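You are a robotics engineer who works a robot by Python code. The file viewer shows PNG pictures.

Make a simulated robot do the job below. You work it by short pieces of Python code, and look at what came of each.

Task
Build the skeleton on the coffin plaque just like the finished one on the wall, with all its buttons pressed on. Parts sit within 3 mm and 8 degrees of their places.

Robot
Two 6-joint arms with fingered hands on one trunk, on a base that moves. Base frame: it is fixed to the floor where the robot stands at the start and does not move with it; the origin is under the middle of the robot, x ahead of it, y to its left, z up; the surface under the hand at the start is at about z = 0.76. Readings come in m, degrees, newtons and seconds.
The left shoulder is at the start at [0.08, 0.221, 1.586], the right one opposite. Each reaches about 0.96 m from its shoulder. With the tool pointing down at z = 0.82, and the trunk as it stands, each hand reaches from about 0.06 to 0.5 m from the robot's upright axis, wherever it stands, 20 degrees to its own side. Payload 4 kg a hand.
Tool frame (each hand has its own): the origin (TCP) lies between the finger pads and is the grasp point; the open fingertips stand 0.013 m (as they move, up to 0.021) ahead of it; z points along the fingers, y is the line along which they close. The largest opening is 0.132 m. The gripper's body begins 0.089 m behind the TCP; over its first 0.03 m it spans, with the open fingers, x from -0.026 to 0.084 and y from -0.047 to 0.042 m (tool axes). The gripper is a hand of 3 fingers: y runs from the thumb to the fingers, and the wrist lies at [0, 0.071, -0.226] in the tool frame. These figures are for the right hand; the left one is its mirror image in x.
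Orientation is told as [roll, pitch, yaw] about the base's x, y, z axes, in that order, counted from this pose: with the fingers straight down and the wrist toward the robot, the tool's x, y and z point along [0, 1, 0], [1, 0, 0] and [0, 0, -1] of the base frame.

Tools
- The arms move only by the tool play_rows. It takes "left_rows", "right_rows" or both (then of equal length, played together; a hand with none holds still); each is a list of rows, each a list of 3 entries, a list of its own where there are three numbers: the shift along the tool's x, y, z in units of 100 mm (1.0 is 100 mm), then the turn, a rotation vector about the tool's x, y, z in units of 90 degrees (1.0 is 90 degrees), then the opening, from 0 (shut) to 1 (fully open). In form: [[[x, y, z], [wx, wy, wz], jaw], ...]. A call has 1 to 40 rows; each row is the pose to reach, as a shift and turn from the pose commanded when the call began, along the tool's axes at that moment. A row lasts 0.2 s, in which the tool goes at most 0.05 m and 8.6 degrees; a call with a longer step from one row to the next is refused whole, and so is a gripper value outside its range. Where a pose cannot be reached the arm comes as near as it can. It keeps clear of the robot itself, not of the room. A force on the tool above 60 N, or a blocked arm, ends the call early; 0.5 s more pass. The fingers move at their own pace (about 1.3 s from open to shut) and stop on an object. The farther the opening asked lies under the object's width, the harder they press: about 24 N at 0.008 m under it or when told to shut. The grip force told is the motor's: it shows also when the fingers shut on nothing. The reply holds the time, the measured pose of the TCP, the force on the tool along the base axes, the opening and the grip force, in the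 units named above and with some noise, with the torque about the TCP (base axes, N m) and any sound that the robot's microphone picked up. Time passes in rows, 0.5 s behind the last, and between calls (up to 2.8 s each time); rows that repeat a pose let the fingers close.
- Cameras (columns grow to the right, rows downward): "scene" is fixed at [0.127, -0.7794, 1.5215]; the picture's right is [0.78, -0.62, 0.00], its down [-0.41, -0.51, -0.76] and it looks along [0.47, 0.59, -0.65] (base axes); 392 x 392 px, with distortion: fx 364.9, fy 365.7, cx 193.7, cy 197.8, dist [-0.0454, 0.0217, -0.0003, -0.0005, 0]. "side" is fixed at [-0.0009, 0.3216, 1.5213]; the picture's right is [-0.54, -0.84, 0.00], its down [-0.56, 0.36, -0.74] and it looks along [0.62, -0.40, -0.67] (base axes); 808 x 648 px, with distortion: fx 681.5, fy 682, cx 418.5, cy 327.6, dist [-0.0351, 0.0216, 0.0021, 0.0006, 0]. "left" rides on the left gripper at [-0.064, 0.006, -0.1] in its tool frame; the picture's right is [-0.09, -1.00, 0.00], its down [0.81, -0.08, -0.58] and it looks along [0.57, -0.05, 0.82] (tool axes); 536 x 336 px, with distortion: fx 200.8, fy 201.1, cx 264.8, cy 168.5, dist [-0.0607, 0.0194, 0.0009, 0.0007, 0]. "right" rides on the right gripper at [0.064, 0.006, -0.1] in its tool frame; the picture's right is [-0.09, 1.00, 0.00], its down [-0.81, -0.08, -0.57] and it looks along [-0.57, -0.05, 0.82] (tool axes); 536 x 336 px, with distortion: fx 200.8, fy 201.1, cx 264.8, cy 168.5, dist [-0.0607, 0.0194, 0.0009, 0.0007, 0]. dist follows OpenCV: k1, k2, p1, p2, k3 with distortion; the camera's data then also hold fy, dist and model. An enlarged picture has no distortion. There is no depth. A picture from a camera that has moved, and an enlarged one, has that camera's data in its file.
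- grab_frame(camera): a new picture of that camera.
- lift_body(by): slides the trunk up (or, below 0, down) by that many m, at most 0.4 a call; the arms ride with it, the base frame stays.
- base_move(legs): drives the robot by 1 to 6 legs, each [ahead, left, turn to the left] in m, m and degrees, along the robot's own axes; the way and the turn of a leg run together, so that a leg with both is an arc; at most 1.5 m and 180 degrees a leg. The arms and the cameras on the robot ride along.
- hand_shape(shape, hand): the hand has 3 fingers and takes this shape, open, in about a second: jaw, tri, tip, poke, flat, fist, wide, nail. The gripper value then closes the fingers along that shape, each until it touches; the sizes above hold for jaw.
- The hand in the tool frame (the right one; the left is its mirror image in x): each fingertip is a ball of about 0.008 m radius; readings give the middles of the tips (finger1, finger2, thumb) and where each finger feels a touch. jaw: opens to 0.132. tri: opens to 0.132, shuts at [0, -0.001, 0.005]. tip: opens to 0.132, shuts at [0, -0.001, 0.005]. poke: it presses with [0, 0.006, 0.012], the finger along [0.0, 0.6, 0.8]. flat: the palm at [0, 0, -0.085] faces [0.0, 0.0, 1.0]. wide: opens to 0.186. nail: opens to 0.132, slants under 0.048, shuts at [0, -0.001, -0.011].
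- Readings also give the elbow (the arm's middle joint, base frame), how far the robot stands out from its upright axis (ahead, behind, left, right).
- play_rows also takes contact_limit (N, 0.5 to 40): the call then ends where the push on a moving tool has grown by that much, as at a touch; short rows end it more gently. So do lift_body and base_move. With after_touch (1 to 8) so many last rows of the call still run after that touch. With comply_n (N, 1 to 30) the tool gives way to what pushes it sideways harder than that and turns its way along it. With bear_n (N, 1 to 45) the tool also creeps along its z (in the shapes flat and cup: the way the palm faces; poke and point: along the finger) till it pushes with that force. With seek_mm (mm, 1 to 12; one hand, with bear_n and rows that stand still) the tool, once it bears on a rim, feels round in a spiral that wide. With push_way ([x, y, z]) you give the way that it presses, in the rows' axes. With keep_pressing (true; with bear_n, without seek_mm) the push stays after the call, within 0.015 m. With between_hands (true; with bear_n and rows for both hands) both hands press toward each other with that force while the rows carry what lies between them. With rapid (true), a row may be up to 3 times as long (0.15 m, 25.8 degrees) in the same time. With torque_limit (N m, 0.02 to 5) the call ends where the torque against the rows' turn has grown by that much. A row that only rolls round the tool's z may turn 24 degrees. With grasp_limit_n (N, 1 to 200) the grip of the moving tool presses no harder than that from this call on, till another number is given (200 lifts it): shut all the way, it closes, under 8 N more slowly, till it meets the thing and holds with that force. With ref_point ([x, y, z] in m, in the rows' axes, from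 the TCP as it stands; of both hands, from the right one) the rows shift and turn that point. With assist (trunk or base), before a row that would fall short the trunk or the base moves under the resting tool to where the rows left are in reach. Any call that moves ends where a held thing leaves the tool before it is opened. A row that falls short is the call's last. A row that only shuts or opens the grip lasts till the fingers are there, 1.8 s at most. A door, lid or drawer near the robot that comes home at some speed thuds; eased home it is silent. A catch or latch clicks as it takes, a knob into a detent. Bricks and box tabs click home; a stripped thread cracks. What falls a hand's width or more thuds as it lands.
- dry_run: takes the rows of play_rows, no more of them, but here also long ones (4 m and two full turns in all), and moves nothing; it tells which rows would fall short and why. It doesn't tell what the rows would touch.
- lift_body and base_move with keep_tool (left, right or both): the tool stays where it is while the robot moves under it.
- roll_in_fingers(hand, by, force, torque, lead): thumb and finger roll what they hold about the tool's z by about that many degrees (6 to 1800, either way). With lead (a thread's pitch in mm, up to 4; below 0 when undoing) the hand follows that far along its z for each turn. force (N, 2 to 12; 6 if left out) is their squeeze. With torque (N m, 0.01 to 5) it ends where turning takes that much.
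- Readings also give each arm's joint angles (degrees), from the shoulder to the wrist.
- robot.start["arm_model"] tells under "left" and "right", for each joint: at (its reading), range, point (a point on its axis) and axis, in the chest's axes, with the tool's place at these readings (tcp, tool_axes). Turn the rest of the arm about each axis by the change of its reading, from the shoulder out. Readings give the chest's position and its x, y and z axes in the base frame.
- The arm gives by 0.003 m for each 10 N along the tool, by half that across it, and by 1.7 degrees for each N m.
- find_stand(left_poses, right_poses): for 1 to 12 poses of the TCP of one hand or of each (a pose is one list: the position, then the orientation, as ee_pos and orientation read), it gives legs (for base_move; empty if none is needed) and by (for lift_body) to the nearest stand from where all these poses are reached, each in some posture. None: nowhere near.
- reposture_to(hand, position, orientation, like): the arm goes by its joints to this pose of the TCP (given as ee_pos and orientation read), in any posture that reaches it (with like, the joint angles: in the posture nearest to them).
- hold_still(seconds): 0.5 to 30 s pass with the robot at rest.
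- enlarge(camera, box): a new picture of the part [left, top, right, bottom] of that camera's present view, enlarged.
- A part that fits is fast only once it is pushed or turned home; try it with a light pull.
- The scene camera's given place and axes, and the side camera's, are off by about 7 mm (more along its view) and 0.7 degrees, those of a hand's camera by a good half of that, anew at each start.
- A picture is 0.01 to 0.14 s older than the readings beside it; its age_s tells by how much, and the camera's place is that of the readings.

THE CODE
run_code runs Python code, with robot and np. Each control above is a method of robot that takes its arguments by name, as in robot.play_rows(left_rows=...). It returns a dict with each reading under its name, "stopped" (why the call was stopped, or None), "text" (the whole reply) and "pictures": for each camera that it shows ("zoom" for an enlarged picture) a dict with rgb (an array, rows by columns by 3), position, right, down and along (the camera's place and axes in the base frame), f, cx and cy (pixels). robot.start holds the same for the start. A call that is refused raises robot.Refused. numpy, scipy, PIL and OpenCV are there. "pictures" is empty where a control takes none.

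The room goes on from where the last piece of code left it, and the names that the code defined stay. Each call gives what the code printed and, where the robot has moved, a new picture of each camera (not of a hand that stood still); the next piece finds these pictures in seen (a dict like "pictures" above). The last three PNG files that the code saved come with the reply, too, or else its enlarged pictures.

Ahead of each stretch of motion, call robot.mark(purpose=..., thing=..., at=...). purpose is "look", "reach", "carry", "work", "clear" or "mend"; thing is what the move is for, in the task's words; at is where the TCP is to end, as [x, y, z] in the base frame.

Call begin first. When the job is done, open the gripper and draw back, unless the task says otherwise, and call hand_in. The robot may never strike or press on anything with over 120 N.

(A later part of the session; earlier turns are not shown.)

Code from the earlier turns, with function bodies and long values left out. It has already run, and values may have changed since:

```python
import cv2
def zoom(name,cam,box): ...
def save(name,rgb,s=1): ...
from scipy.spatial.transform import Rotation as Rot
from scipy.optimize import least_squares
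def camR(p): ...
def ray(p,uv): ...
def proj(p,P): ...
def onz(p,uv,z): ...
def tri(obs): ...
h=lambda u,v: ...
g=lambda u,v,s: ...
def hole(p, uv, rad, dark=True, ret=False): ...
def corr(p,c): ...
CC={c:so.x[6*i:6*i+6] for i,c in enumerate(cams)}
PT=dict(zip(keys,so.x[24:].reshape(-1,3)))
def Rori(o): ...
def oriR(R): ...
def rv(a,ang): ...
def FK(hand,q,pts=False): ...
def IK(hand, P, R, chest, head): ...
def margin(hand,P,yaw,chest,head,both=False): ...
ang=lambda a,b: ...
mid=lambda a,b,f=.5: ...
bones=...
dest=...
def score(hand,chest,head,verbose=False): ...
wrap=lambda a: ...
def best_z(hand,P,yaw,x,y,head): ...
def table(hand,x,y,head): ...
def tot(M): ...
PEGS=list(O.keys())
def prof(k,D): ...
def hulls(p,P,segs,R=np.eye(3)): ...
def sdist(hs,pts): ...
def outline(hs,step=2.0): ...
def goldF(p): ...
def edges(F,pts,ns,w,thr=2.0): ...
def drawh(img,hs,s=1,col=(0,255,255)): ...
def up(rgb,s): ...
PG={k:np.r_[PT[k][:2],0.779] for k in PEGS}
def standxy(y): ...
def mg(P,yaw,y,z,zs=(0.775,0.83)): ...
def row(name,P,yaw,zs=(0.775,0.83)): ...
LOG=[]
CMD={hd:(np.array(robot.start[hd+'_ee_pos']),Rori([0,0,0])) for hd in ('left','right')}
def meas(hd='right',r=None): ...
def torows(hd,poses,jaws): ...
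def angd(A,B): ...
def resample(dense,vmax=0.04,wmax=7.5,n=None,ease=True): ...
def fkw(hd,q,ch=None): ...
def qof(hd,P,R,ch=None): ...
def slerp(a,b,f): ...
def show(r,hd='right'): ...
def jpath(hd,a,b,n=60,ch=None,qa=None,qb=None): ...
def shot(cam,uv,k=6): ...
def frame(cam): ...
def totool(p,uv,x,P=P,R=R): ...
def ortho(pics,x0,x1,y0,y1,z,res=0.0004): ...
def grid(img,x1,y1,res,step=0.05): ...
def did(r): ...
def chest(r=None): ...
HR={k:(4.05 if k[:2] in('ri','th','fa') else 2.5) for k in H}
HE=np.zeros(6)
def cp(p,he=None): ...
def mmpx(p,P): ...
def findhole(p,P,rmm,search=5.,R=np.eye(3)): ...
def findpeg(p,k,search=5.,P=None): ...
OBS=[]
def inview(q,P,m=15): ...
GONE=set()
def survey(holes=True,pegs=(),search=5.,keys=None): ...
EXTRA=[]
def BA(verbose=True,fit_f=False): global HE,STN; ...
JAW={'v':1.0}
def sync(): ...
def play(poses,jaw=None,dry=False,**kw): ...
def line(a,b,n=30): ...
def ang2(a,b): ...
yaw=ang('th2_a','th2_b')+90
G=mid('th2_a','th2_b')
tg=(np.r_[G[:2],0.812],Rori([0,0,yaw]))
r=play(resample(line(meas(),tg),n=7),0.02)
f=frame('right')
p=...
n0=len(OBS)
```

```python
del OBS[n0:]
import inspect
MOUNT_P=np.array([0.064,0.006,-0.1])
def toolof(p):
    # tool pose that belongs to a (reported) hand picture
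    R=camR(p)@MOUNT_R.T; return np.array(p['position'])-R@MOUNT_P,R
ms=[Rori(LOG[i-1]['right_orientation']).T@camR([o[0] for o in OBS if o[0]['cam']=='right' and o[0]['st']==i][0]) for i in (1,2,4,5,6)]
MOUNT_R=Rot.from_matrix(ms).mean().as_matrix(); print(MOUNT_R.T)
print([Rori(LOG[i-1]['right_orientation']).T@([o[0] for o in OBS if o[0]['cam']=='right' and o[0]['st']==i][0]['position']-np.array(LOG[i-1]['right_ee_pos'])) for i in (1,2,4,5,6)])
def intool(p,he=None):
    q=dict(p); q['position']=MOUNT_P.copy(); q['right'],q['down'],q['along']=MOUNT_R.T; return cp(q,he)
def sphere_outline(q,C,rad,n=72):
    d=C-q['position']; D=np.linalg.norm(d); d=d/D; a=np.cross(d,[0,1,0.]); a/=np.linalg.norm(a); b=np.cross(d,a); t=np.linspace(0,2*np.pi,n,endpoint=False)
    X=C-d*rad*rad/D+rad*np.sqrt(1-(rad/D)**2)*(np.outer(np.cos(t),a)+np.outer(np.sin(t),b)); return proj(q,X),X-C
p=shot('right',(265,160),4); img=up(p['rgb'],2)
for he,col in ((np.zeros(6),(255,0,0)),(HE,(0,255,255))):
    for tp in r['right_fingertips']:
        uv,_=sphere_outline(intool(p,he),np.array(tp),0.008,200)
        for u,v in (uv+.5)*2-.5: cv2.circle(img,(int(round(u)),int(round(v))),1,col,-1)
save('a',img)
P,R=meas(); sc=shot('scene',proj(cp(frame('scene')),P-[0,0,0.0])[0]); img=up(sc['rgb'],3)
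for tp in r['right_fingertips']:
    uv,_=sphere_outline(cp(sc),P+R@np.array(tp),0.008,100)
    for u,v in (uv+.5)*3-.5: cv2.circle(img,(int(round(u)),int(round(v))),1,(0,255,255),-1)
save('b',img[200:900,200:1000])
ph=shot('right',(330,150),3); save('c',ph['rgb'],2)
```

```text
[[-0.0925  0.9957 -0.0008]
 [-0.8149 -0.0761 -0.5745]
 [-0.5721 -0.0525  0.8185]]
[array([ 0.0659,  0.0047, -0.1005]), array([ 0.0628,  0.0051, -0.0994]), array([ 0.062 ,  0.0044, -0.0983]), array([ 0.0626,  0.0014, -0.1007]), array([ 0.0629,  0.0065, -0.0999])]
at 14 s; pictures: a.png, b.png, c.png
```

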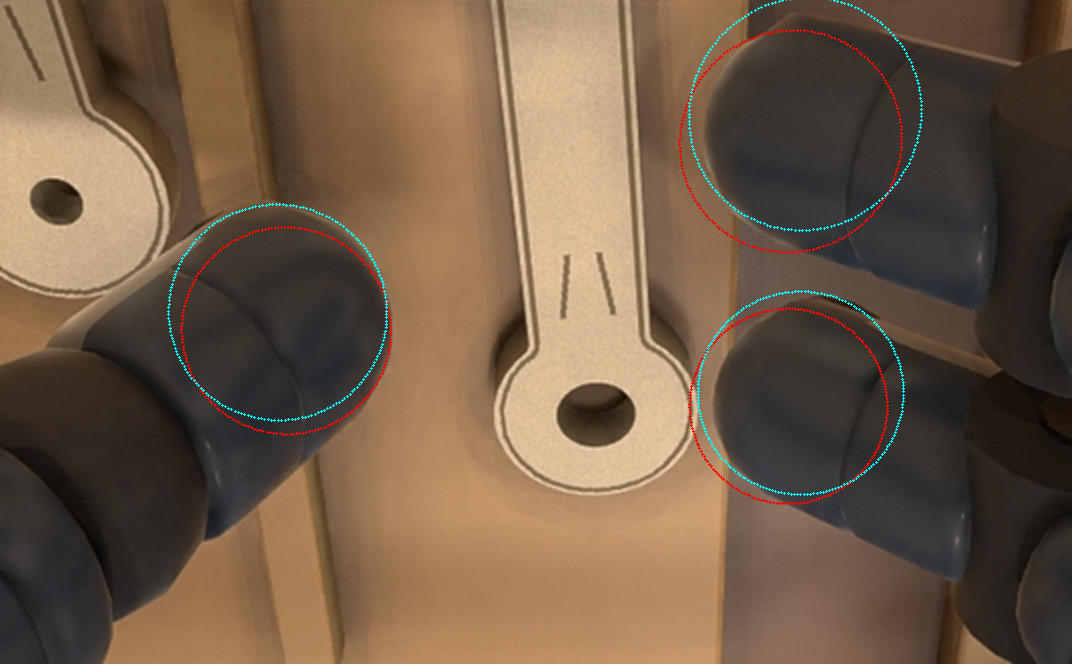

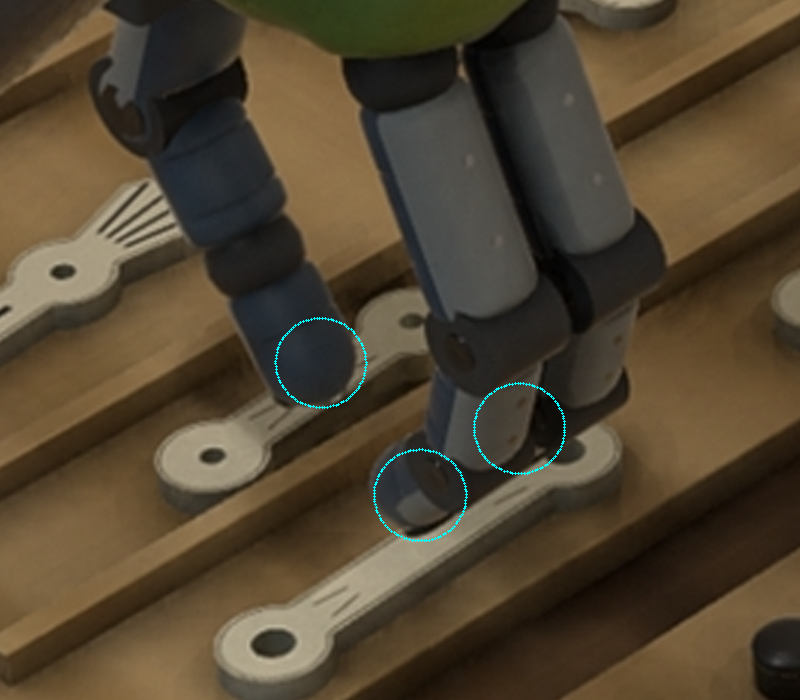

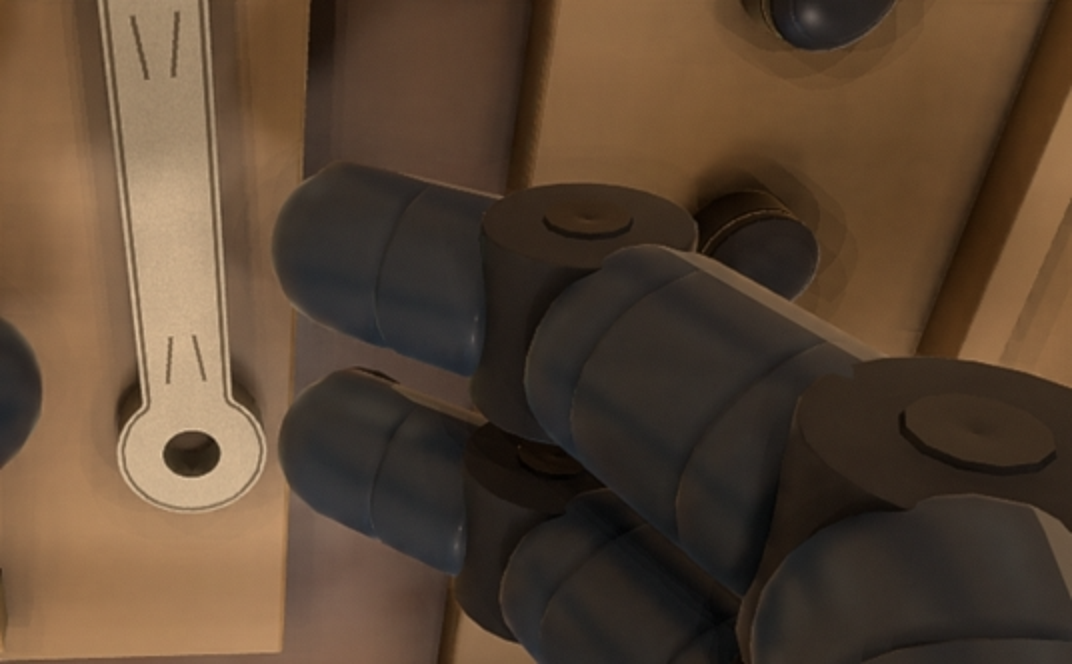

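```python
def BA(verbose=True,sp=0.0003,sr=0.05,src='cam',store=True):
    global HE,STN
    hk=[k for k in HR if sum(o[1]==k for o in OBS)>0]; allk=hk+PEGS; ki={k:i for i,k in enumerate(allk)}
    sts=sorted({o[0]['st'] for o in OBS if o[0]['cam']=='right'}); cn=['side','scene','left']
    obs=[o for o in OBS if o[1] in ki]
    def pose(p):
        if p['cam']=='right' and src=='ee':
            P,R=meas('right',LOG[p['st']-1] if p['st'] else robot.start); return P+R@MOUNT_P,R@MOUNT_R
        return np.array(p['position']),camR(p)
    pos=np.array([pose(o[0])[0] for o in obs]); Rm=np.array([pose(o[0])[1] for o in obs]); ff=np.array([o[0]['f'] for o in obs]); uvn=np.array([(o[2]-[o[0]['cx'],o[0]['cy']])/o[0]['f'] for o in obs])
    isr=np.array([o[0]['cam']=='right' for o in obs]); ci=np.array([3+sts.index(o[0]['st']) if o[0]['cam']=='right' else cn.index(o[0]['cam']) for o in obs]); pi=np.array([ki[o[1]] for o in obs])
    cam4=np.array([3 if o[0]['cam']=='right' else cn.index(o[0]['cam']) for o in obs])
    nC=3+len(sts); P0=np.array([PT[k] for k in hk]+[PG[k]+[0,0,.008] for k in PEGS])
    flat=[ki[k] for k in hk if k[:2] in('ri','th','ua') or k[:3]=='sh2']; railed=[ki[k] for k in hk if k[:3] in('pel','fa1')]; pg=[ki[k] for k in PEGS]
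    sig=np.vstack([np.tile([.005]*3+[np.radians(.45)]*3,(2,1)),[[.003]*3+[np.radians(.3)]*3],np.tile([sp]*3+[np.radians(sr)]*3,(len(sts),1))])
    def res(X):
        he=X[:6]; C=X[6:6+6*nC].reshape(-1,6); P=X[6+6*nC:].reshape(-1,3)
        Rc=Rot.from_rotvec(C[:,3:]).as_matrix()[ci]@Rm; pc=pos+C[ci,:3]
        pc=pc+isr[:,None]*(Rc@he[:3]); Rc=np.where(isr[:,None,None],Rc@Rot.from_rotvec(he[3:]).as_matrix(),Rc)
        q=np.einsum('nij,ni->nj',Rc,P[pi]-pc); e=(q[:,:2]/q[:,2:]-uvn)*ff[:,None]/0.2
        r=[e.ravel(),(C/sig).ravel(),he/np.array([.003]*3+[np.radians(.3)]*3)]
        for grp in (flat,railed,pg): r.append((P[grp,2]-P[grp,2].mean())/0.00005)
        for fn in EXTRA: r.append(np.atleast_1d(fn(he,{k:P[i] for k,i in ki.items()})))
        return np.concatenate(r)
    X0=np.r_[HE,np.concatenate([CC[c] for c in cn]),np.zeros(6*len(sts)),P0.ravel()]
    so=least_squares(res,X0,x_scale=0.001,loss='soft_l1',f_scale=3,max_nfev=30); X=so.x
    he=X[:6]; C=X[6:6+6*nC].reshape(-1,6); P=X[6+6*nC:].reshape(-1,3)
    cov=np.linalg.inv(so.jac.T@so.jac); sdv=np.sqrt(np.diag(cov))
    if store:
        HE=he; STN=dict(zip(sts,C[3:]))
        for i,c in enumerate(cn): CC[c]=C[i]
        for k in hk: PT[k]=P[ki[k]]
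        for k in PEGS: PG[k]=P[ki[k]]-[0,0,.008]
    e=so.fun[:2*len(obs)].reshape(-1,2)*0.2
    if verbose:
        print(src,'cost',round(so.cost,1),'n',len(obs),'rms px',[round(float(np.sqrt((e[cam4==i]**2).mean())),2) for i in range(4)])
        print('HE',he[:3]*1000,np.degrees(he[3:]),'sd',sdv[:3]*1000,np.degrees(sdv[3:6]))
        for i,c in enumerate(cn+sts):
            if i>=max(3,nC-10): print(c,np.round(C[i,:3]*1000,2),np.round(np.degrees(C[i,3:]),3))
        print('z flat',P[flat,2].mean(),'plaque',P[ki['sp'],2]-.008,'th2',round(np.linalg.norm(P[ki['th2_a']]-P[ki['th2_b']])*1000,2))
        print('worst',[(obs[i][0]['cam'],obs[i][0]['st'],obs[i][1],round(float(np.linalg.norm(e[i])),1)) for i in np.argsort(-np.linalg.norm(e,axis=1))[:5]])
BA(sp=0.0015,sr=0.1,src='cam',store=False); BA(sp=0.0015,sr=0.1,src='ee',store=False)
for i in (1,2,4,5,6):
    p=[o[0] for o in OBS if o[0]['cam']=='right' and o[0]['st']==i][0]; P,R=toolof(p); rr=LOG[i-1]
    q=np.array(rr['right_joint angles']); Pf,Rf=FK('right',q); Rc=np.array(rr['chest axes']).T
    print(i,'cam-ee',np.round((P-rr['right_ee_pos'])*1000,1),np.round(oriR(R)-rr['right_orientation'],2),'fk-ee',np.round((rr['chest position']+Rc@Pf-rr['right_ee_pos'])*1000,1),p['age_s'])
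```

```text
cam cost 29.4 n 141 rms px [0.08, 0.07, 0.03, 0.09]
HE [-0.6693  0.6769  4.2927] [ 0.0448  0.0835 -0.0562] sd [1.1966 1.5131 1.9112] [0.0781 0.0967 0.1238]
1 [ 1.25 -0.77 -0.63] [-0.031  0.01  -0.058]
2 [0.5  0.45 0.36] [ 0.023 -0.011  0.022]
4 [-0.01  0.8   0.23] [-0.006  0.026  0.013]
5 [ 0.07 -1.11 -1.02] [ 0.008 -0.056 -0.02 ]
6 [-0.68  1.25  0.33] [-0.033  0.     0.053]
z flat 0.7771781156333039 plaque 0.7801744089100573 th2 71.97
worst [('right', 1, 'knL', 0.4), ('side', 0, 'knL', 0.4), ('right', 4, 'ua1_b', 0.3), ('scene', 1, 'wrL', 0.2), ('side', 0, 'sp', 0.2)]
ee cost 31.9 n 141 rms px [0.08, 0.07, 0.03, 0.09]
HE [-0.7159  0.6203  4.8121] [ 0.073   0.0672 -0.0388] sd [1.2015 1.5064 1.9188] [0.0787 0.0974 0.124 ]
1 [ 1.35 -0.39  0.01] [ 0.056  0.065 -0.021]
2 [-0.01  0.21  0.6 ] [ 0.075  0.011 -0.128]
4 [-0.15  0.35 -1.32] [-0.038 -0.004  0.064]
5 [-0.48  1.79 -0.31] [-0.011 -0.013  0.067]
6 [ 0.04 -0.78  0.19] [-0.102  0.03   0.019]
z flat 0.7763828584377159 plaque 0.7794171515766255 th2 72.07
worst [('side', 0, 'knL', 0.4), ('right', 1, 'knL', 0.3), ('right', 4, 'ua1_b', 0.3), ('scene', 1, 'wrL', 0.3), ('side', 0, 'sp', 0.2)]
1 cam-ee [-1.3  2.2  0.4] [0.14 0.07 0.04] fk-ee [-2.3  1.1  2.9] 0.032
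2 cam-ee [-1.5  1.3 -0.5] [-0.1   0.14 -0.15] fk-ee [-2.9  0.   2. ] 0.035
4 cam-ee [-2.1  1.  -1.8] [ 0.09 -0.1   0.05] fk-ee [-5.1 -0.   1.1] 0.054
5 cam-ee [-2.3  4.1  0.8] [-0.06 -0.04  0.09] fk-ee [-5.8  2.1  1.5] 0.049
6 cam-ee [-1.1 -0.8 -0. ] [-0.08 -0.08 -0.03] fk-ee [-4.6 -1.   2. ] 0.039
at 14 s; pictures: none, as the robot has not moved
```

```python
def locate(obs,sp=0.002,sr=0.15,pts=None):
    # true tool pose from hand-camera sightings of known points; obs: (picture,key,uv)
    p0=obs[0][0]; pts=pts or {}
    X=np.array([pts[k] if k in pts else (PG[k]+[0,0,.008] if k in PG else PT[k]) for _,k,_ in obs])
    def res(c): return np.r_[np.concatenate([(proj(cp(corr(p,c)),x)[0]-uv)/0.3 for (p,k,uv),x in zip(obs,X)]),c[:3]/sp,c[3:]/np.radians(sr)]
    so=least_squares(res,np.zeros(6),x_scale=0.001,loss='soft_l1',f_scale=2)
    return toolof(corr(p0,so.x)),so.x,np.abs(so.fun[:-6]).max()*0.3
BA(sp=0.0012,sr=0.08,verbose=False)
cur=lambda:[o for o in OBS if o[0]['cam']=='right' and o[0]['st']==len(LOG)]
(Pv,Rv),c,e=locate(cur()); print('vision',Pv,oriR(Rv),e,'cam',toolof(cur()[0][0])[0])
r=did(robot.hold_still(seconds=0.5)); show(r); print(r['right_fingertips'])
survey(search=3)
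(Pv,Rv),c,e=locate(cur()); print('vision',Pv,oriR(Rv),e,'cam',toolof(cur()[0][0])[0]); print(mid('th2_a','th2_b'))
P,R=meas()
hp=intool(ph)
def tt(q,uv,x):
    o,d=ray(q,uv); return (o+d*(x-o[0])/d[0])*1000
print('hub f1',tt(hp,h(588,217),0.0215),'hub2',tt(hp,h(975,430),0.023))
```

```text
vision [0.5603 0.0388 0.8117] [ -0.0862  -0.0071 -79.3802] 0.20385494297724452 cam [0.5609 0.0378 0.8113]
t 14.2 stop None pos [0.5621, 0.0386, 0.8114] ori [0.0, 0.1, -79.4] F [-0.8, -0.1, -0.6] open 0.0194 grip 0.0 chest 1.4105
   > left_mean force: [0.09, -0.3, -0.19]
   > right_mean force: [-0.46, -0.17, 0.17]
[[0.0124, 0.0181, 0.0055], [-0.0126, 0.0176, 0.0053], [-0.0001, -0.018, 0.0043]]
th2_a [ 0.68 -0.99] k1.003; th2_b [ 0.93 -0.87] k1.002; ua1_a [ 0.72 -1.15] k0.988; ua1_b [ 0.85 -1.08] k0.988; sh2_a [ 0.9  -1.28] k0.986; fa1_e [ 1.02 -1.4 ] k1.002
vision [0.5605 0.0388 0.8117] [ -0.079    0.0077 -79.3872] 0.2025457451920545 cam [0.5611 0.0378 0.8113]
[0.5633 0.0365 0.7773]
hub f1 [ 21.5     35.3268 -15.0033] hub2 [ 23.      45.0242 -47.2983]
at 14 s; pictures: scene, right, side, 131_zoom.png, 132_zoom.png, 133_zoom.png
```

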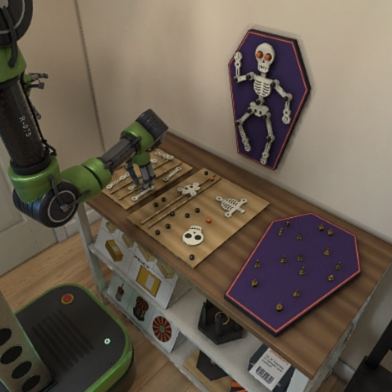

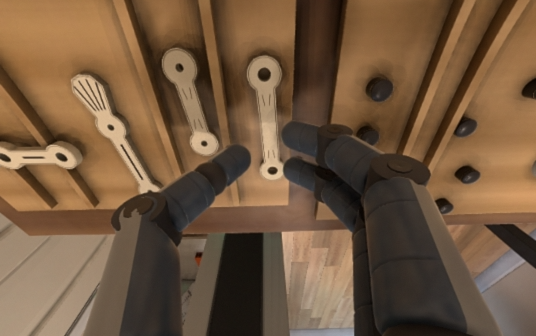

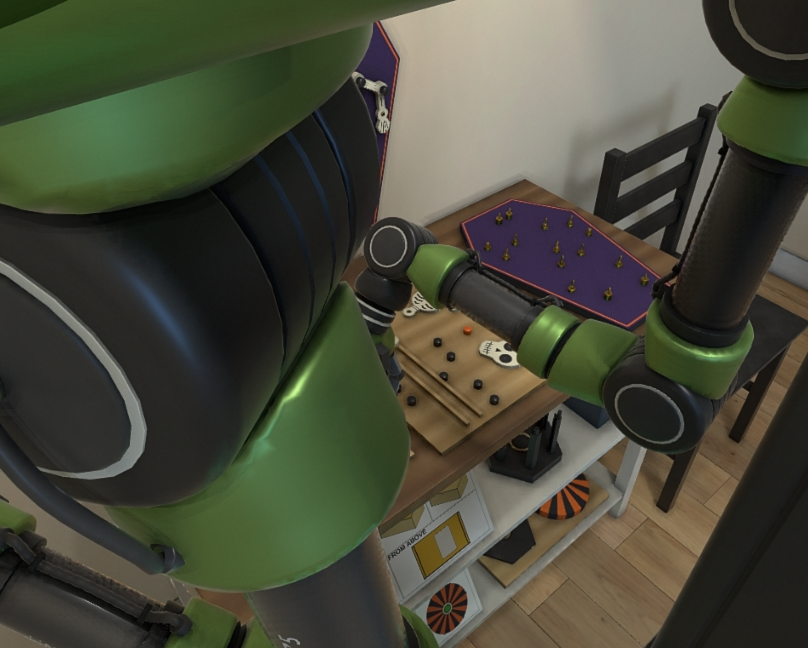

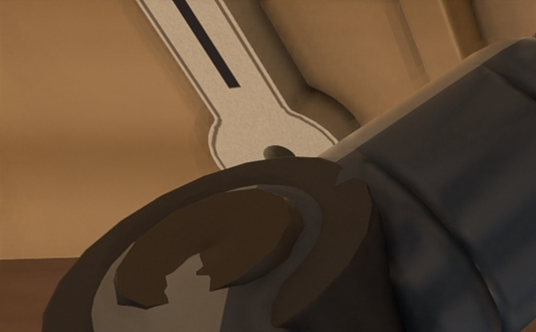

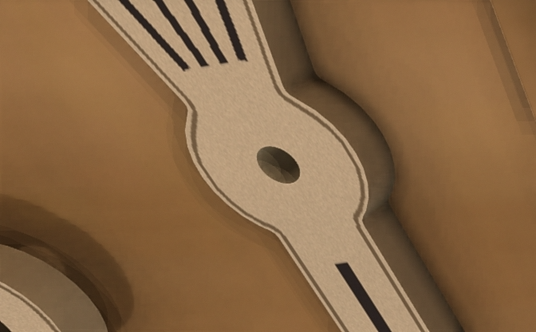

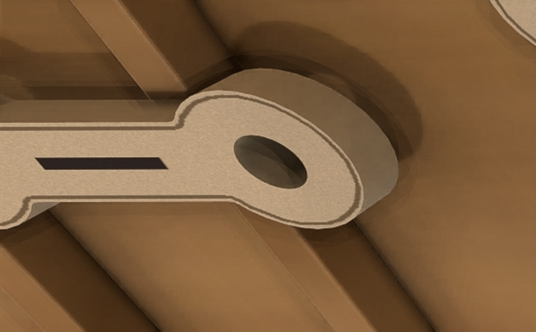

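```python
EST={'T':(Pv,Rv)}
def sync():
    CMD['right']=EST['T']; CMD['left']=meas('left')
def play(poses,jaw=None,dry=False,**kw):
    sync(); m0=meas()
    if jaw is None: js=np.full(len(poses),JAW['v'])
    elif np.ndim(jaw)==0: js=np.linspace(JAW['v'],jaw/0.132,max(1,len(poses)-2)+1)[1:]; js=np.r_[js,np.full(len(poses)-len(js),js[-1])]
    else: js=np.array(jaw)/0.132
    rows=torows('right',poses,js)
    if dry: return robot.dry_run(right_rows=rows)['text'].split('\n')[0]
    r=did(robot.play_rows(right_rows=rows,**kw)); JAW['v']=float(js[-1]); show(r); m1=meas()
    if r['stopped'] or 'bear_n' in kw or np.linalg.norm(m1[0]-poses[-1][0])>0.006: EST['T']=(EST['T'][0]+m1[0]-m0[0],m1[1]) if np.linalg.norm(m1[0]-m0[0])<0.05 else m1
    else: EST['T']=poses[-1]
    return r
def sight(holes=(),pegs=(),search=3.,keep=True,quiet=False):
    f=frame('right'); q=cp(f); out=[]
    for k in holes:
        uv=inview(q,PT[k])
        if uv is None: continue
        p=shot('right',uv); m=findhole(p,PT[k],HR[k],search)
        if m: out.append((p,k,m['uv']))
    for k in pegs:
        uv=inview(q,PG[k]+[0,0,.01])
        if uv is None: continue
        p=shot('right',uv); m=findpeg(p,k,search)
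        if m: out.append((p,k,m['uv']))
    if keep: OBS.extend(out)
    if not out: print('nothing seen'); return out
    T,c,e=locate(out)
    if not quiet: print('seen',[o[1] for o in out],'pose',T[0],np.round(oriR(T[1]),2),'vs est',np.round((T[0]-EST['T'][0])*1000,2),'err px',round(e,2))
    EST['T']=T; return out
tray=lambda:[k for k in HR if k.split('_')[0] not in GONE]
G=mid('th2_a','th2_b'); Rg=Rori([0,0,ang('th2_a','th2_b')+90]); ZTR=G[2]-0.006
zs=[0.807,0.802,0.797,0.793,0.791]+list(np.arange(0.790,0.7825,-0.0007))
ps=[(np.r_[G[:2]*min(1,(i+1)/2)+Pv[:2]*(1-min(1,(i+1)/2)),z],Rg) for i,z in enumerate(zs)]
r=play(ps,contact_limit=2.5); print(r['text'])
sight(tray()); print('TCP over tray',EST['T'][0][2]-ZTR)
p=shot('right',(265,160),3); save('a',p['rgb'],2)
p=shot('scene',proj(cp(frame('scene')),G+[0,0,.01])[0]); save('b',p['rgb'],2)
```

```text
t 17.9 stop None pos [0.5663, 0.035, 0.7839] ori [0.0, 0.1, -79.4] F [0.3, -1.0, 1.1] open 0.0209 grip 0.1 chest 1.4106
   > right_touch: [-, -, [0.0004, -0.0197, 0.0145]]
   > right joints allow a turn about the tool's z of: [60.0, -40.0]
t: 17.9
left_ee_pos: [0.4724, 0.5568, 0.9534]
left_orientation: [-0.3, -50.2, 41.4]
left_contact_force: [0.4, -0.2, -0.8]
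left_ft_torque: [0.0, 0.02, -0.01]
left_opening: 0.132
left_grasp_force: 0.0
left_shape: jaw
left_fingertips: [[-0.0124, 0.0742, 0.005], [0.012, 0.0746, 0.0055], [-0.0001, -0.0749, 0.0041]]
left_joint angles: [33.5, -15.4, 0.0, 130.7, 0.3, -105.1, -0.3]
left_elbow: [0.1302, 0.258, 1.0366]
right_ee_pos: [0.5663, 0.035, 0.7839]
right_orientation: [0.0, 0.1, -79.4]
right_contact_force: [0.3, -1.0, 1.1]
right_ft_torque: [0.01, 0.0, 0.04]
right_opening: 0.0209
right_grasp_force: 0.1
right_shape: jaw
right_fingertips: [[0.0124, 0.0181, 0.0055], [-0.0126, 0.0176, 0.0053], [-0.0001, -0.018, 0.0043]]
right_touch: [-, -, [0.0004, -0.0197, 0.0145]]
right_joint angles: [-9.1, -4.0, 0.0, 96.2, 39.8, -87.4, 96.4]
right_elbow: [0.2489, -0.1356, 1.0342]
right joints allow a turn about the tool's z of: [60.0, -40.0]
trunk travel left (down, up): [-0.662, 0.178]
robot x, y, heading: [0.1285, 0.0677, 8.3]
stands out: [0.518, 0.29, 0.486, 0.303]
chest position: [0.1293, 0.0692, 1.4106]
chest axes: [[0.9901, 0.1407, -0.001], [-0.1407, 0.9901, -0.0003], [0.001, 0.0004, 1.0]]
seen ['th2_a', 'th2_b', 'ua1_a', 'sh2_a', 'fa1_e'] pose [0.5645 0.0372 0.7833] [ -0.1    0.06 -79.37] vs est [1.15 0.75 0.27] err px 0.09
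TCP over tray 0.012003637517034815
at 18 s; pictures: scene, right, side, a.png, b.png
```

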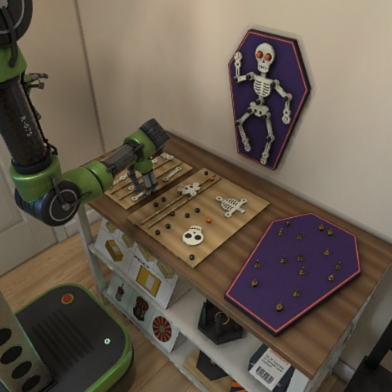

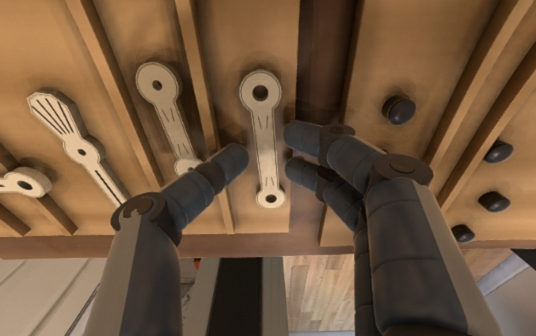

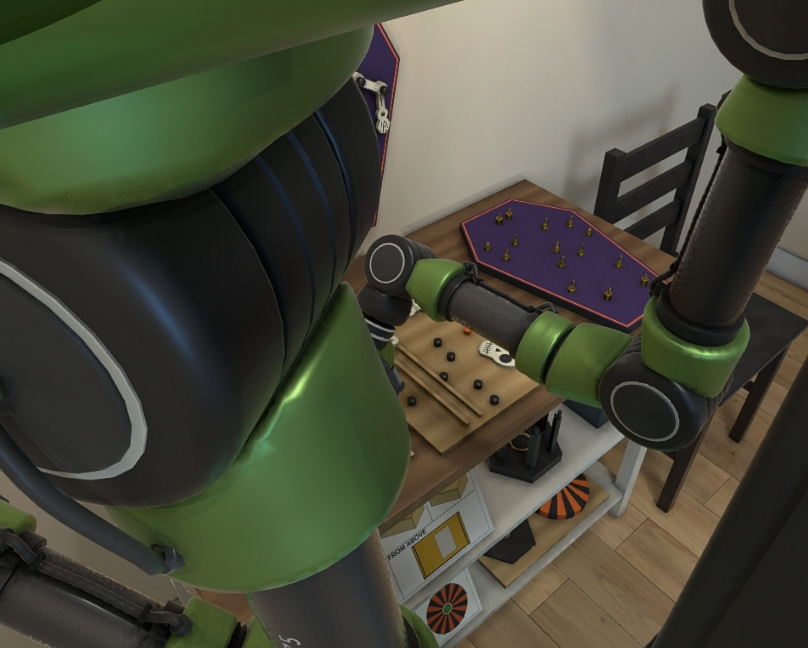

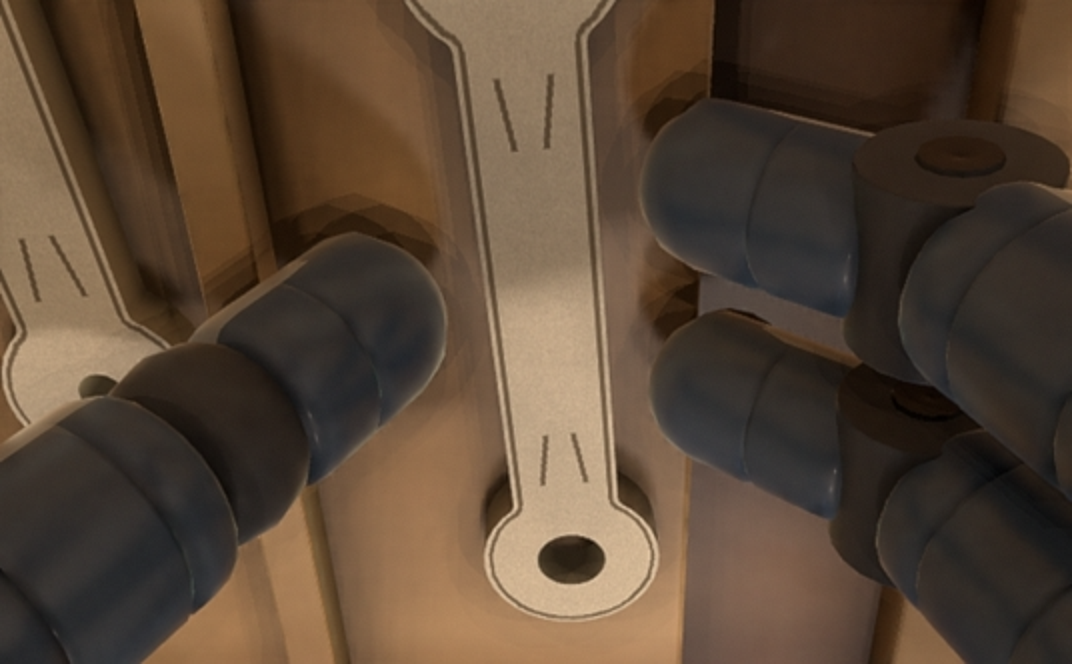

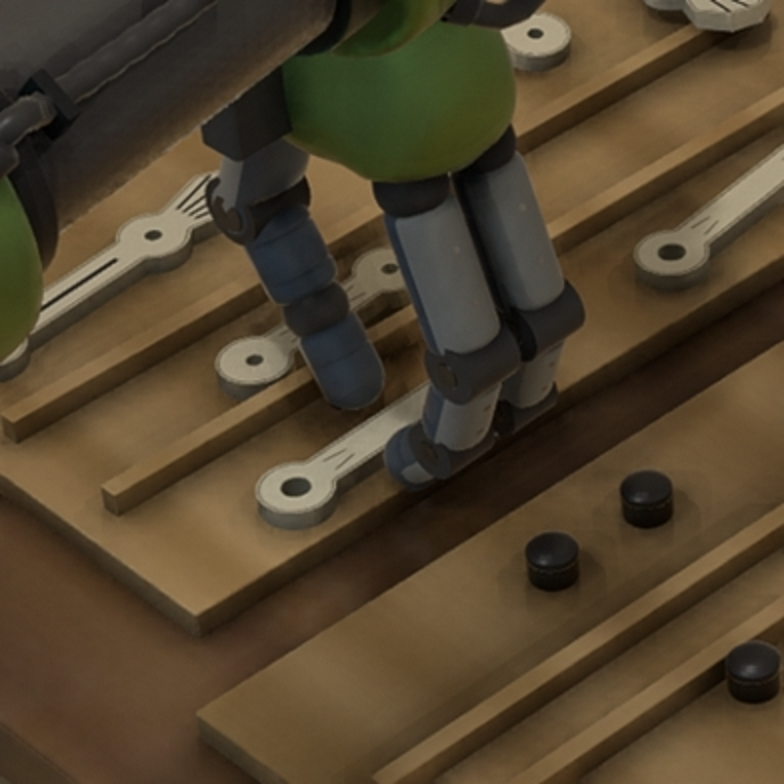

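```python
TOUCH_ST=len(LOG); TOUCH_H=EST['T'][0][2]-ZTR
T=EST['T']
r=play([T,T],[0,0],grasp_limit_n=8,bear_n=3); print(r['right_fingertips'])
GONE.add('th2'); sight(tray()); print('TCP over tray',EST['T'][0][2]-ZTR)
p=shot('right',(265,160),3); save('a',p['rgb'],2)
```

```text
t 19.5 stop None pos [0.5676, 0.0353, 0.7834] ori [0.0, 0.1, -79.4] F [0.0, -1.1, 3.8] open 0.0074 grip 5.0 chest 1.4106
   > left_mean force: [-0.1, 0.09, 0.38]
   > right_mean force: [0.04, -0.15, 2.66]
   > right_touch: [[0.0118, 0.0042, 0.0094], [-0.0115, 0.0048, 0.0095], [-0.0001, -0.0069, 0.0085]]
   > right joints allow a turn about the tool's z of: [60.0, -40.0]
[[0.0113, 0.0097, 0.0049], [-0.0118, 0.0102, 0.0058], [-0.0003, -0.0092, 0.0042]]
seen ['ua1_a', 'ua1_b', 'sh2_a', 'fa1_e'] pose [0.5648 0.0372 0.784 ] [  0.03   0.03 -79.4 ] vs est [-0.95 -0.35  1.18] err px 0.04
TCP over tray 0.01268825167237142
at 20 s; pictures: scene, right, side, a.png
```

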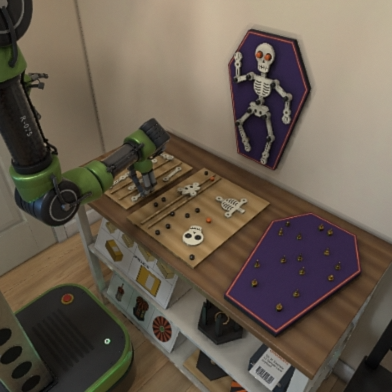

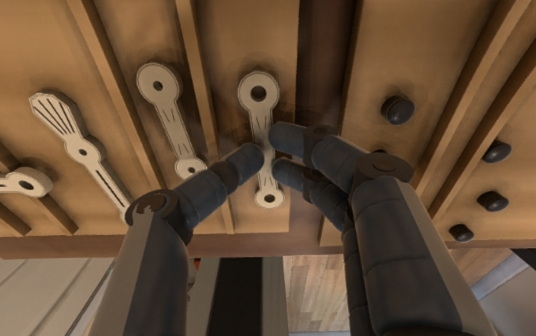

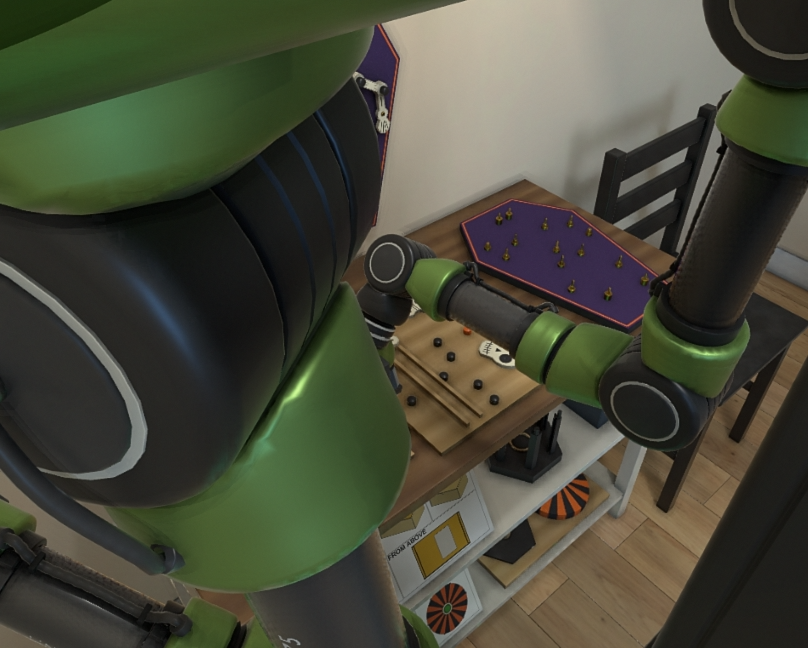

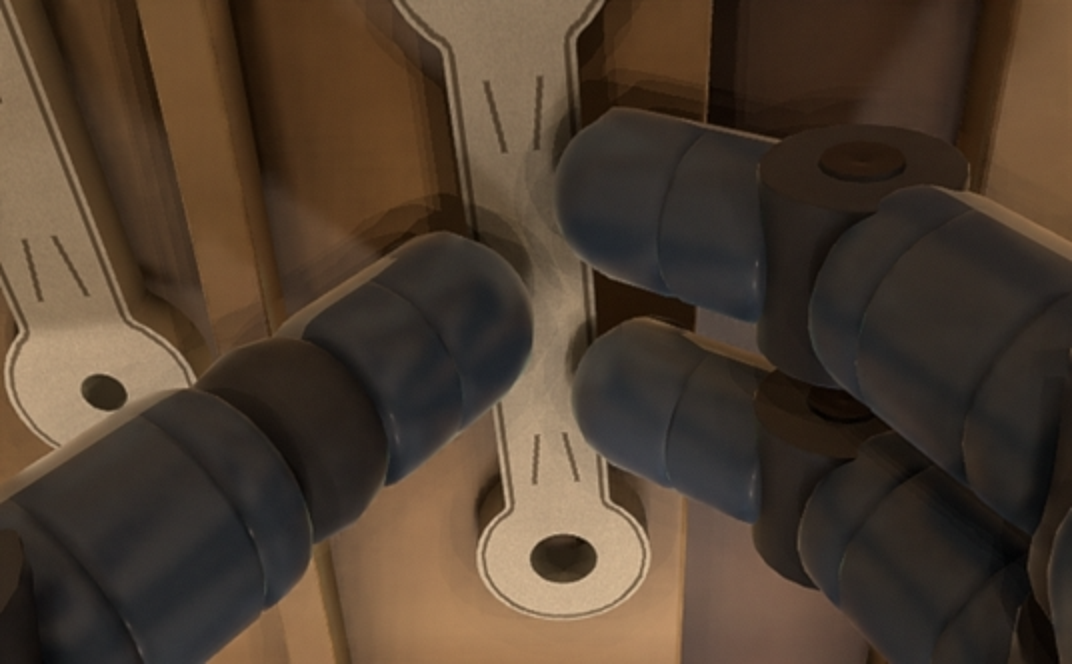

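```python
pa=shot('right',(259,93)); pb=shot('right',(269,198))
T=EST['T']; Tgrasp=T
robot.mark(purpose='carry',thing='thigh bone',at=[0.662,-0.418,0.80])
r=play([(T[0]+[0,0,d],T[1]) for d in (0.002,0.005,0.010,0.017,0.025)]); print(r['right_fingertips'])
p=shot('right',(265,150),2.2); save('a',p['rgb'],2)
p=shot('scene',proj(cp(frame('scene')),G+[0,0,.03])[0]); save('b',p['rgb'],2)
save('c',np.hstack([pa['rgb'],pb['rgb']]))
```

```text
t 21.2 stop stopped in row 5 (right hand): the held thing left the tool; the commanded pose is now the measured one pos [0.5655, 0.0338, 0.8048] ori [0.0, 0.1, -79.4] F [-0.5, 0.4, -0.7] open 0.0001 grip 6.5 chest 1.4105
   > right joints allow a turn about the tool's z of: [60.0, -40.0]
   > stopped in row 5 (right hand): the held thing left the tool; the commanded pose is now the measured one
[[0.0121, 0.0055, 0.005], [-0.0122, 0.0049, 0.006], [-0.0006, -0.0061, 0.0041]]
at 21 s; pictures: scene, right, side, a.png, b.png, c.png
```

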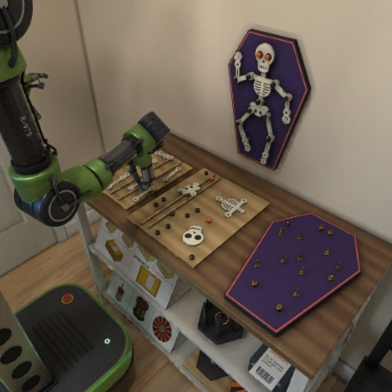

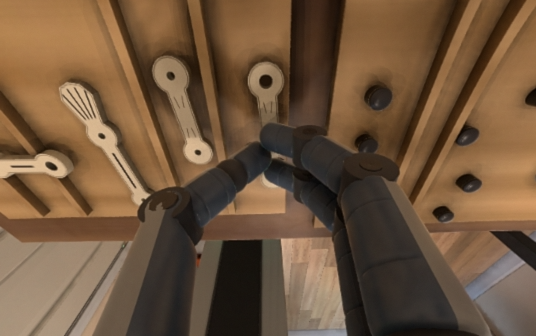

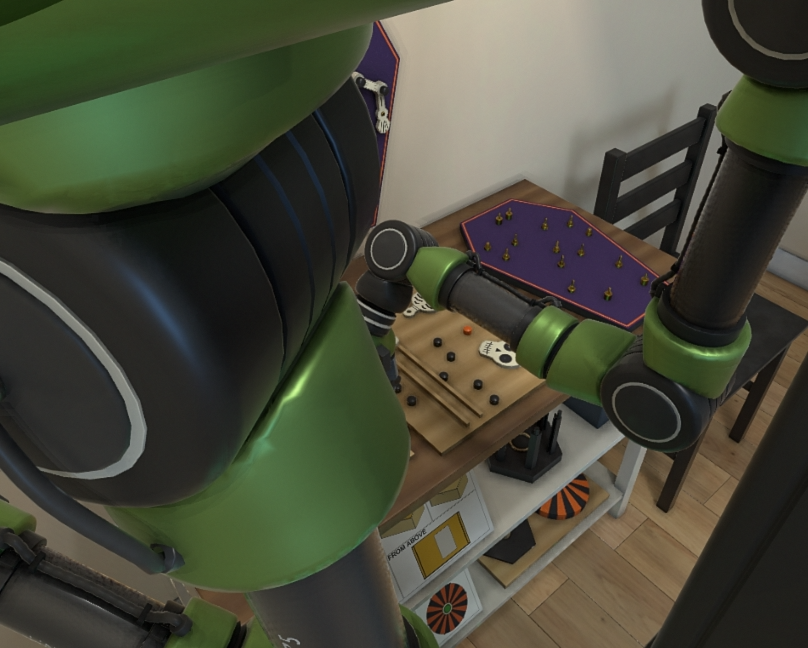

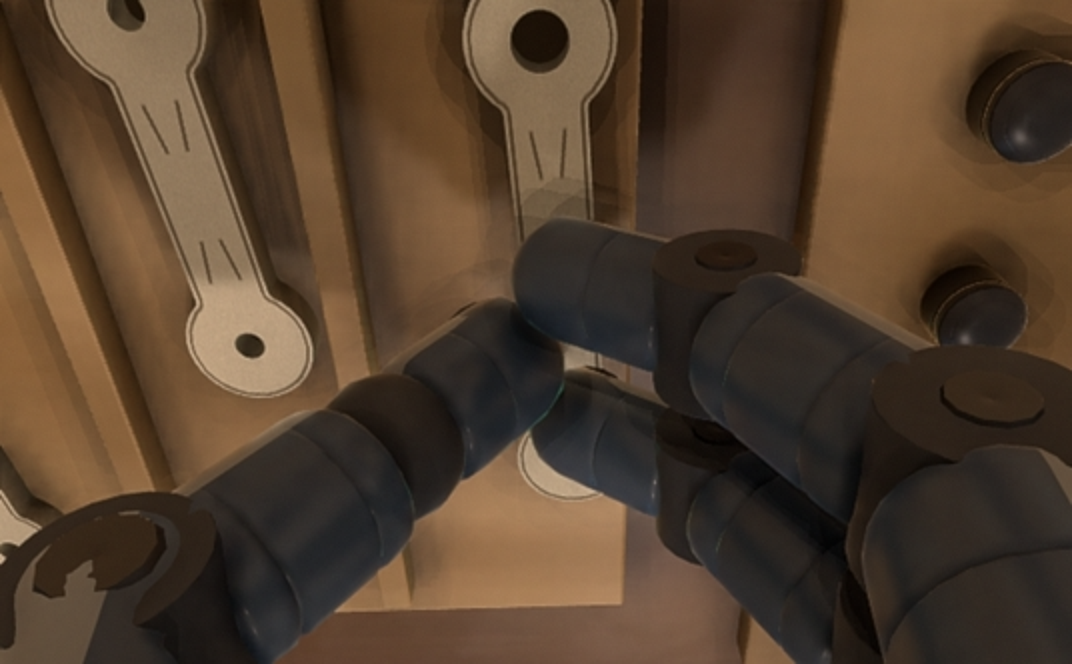

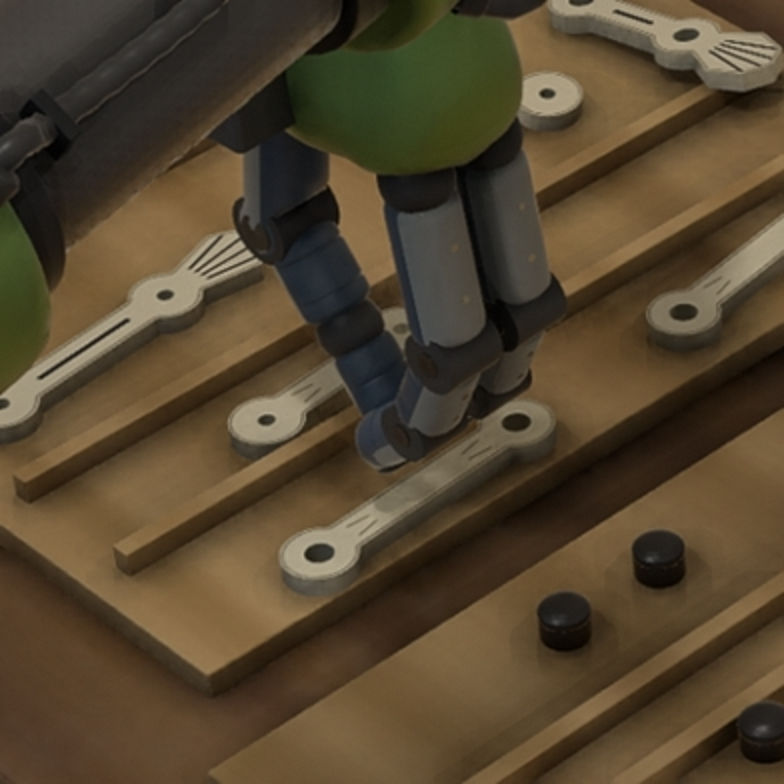

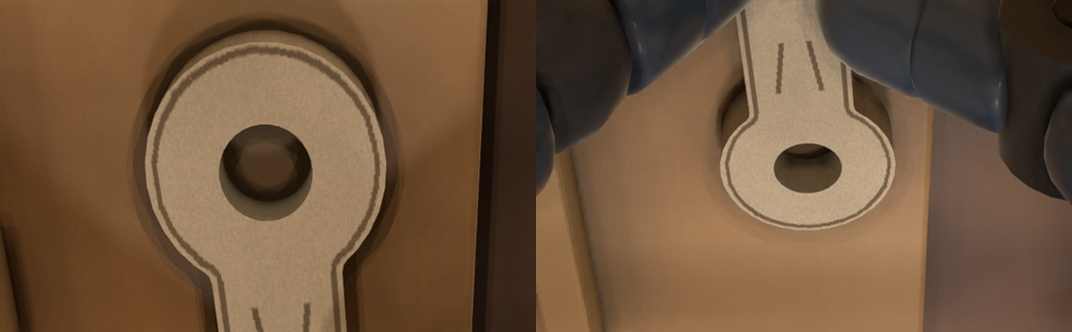

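```python
robot.mark(purpose='mend',thing='thigh bone',at=[0.565,0.034,0.772])
sight(tray())
T=EST['T']; r=play([(T[0]+[0,0,d],T[1]) for d in (0.005,0.009)],[0.01,0.03])
r=did(robot.hand_shape(shape='nail',hand='right')); JAW['v']=1.; show(r)
sight(tray(),keep=False)
def relocate(keys,z=None,search=7.):
    # new place of holes that have moved, from the hand camera at the located pose
    f=frame('right'); out={}
    for k in keys:
        p=at_est(shot('right',proj(cp(at_est(f)),PT[k])[0])); m=findhole(p,PT[k],HR[k],search)
        if m is None: print('not found',k); continue
        out[k]=onz(cp(p),m['uv'],PT[k][2] if z is None else z); print(k,'moved',np.round((out[k]-PT[k])*1000,2),'k',round(m['k'],3))
    return out
def at_est(p,T=None):
    P,R=T or EST['T']; q=dict(p); q['position']=P+R@MOUNT_P; q['right'],q['down'],q['along']=(R@MOUNT_R).T; return q
nw=relocate(['th2_a','th2_b']); print(np.linalg.norm(nw['th2_a']-nw['th2_b']))
p=shot('right',(268,130),2.2); save('a',p['rgb'],2)
q=cp(at_est(p)); im=ortho([q],0.50,0.63,0.0,0.09,ZTR,0.0002); save('b',grid(im,0.63,0.09,0.0002,0.01))
```

```text
seen ['ua1_a', 'ua1_b', 'sh2_a', 'fa1_e'] pose [0.564  0.0359 0.8043] [ -0.09   0.04 -79.37] vs est [ 1.22  0.16 -1.08] err px 0.05
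t 22.4 stop None pos [0.5643, 0.0351, 0.8136] ori [0.0, 0.1, -79.4] F [0.1, 1.5, 0.3] open 0.0292 grip 0.1 chest 1.4105
   > right joints allow a turn about the tool's z of: [60.0, -40.0]
t 23.3 stop None pos [0.5644, 0.0351, 0.8138] ori [0.0, 0.1, -79.4] F [-0.6, 0.1, 0.6] open 0.1299 grip 0.1 chest 1.4105
seen ['ua1_a', 'ua1_b', 'sh2_a', 'fa1_e'] pose [0.5633 0.0353 0.8135] [ -0.06   0.03 -79.39] vs est [-0.68 -0.57  0.26] err px 0.07
th2_a moved [ 1.02 -4.06  0.  ] k 1.006
th2_b moved [ 1.08 -3.98  0.  ] k 1.003
0.07188067298372788
at 23 s; pictures: scene, right, side, a.png, b.png
```

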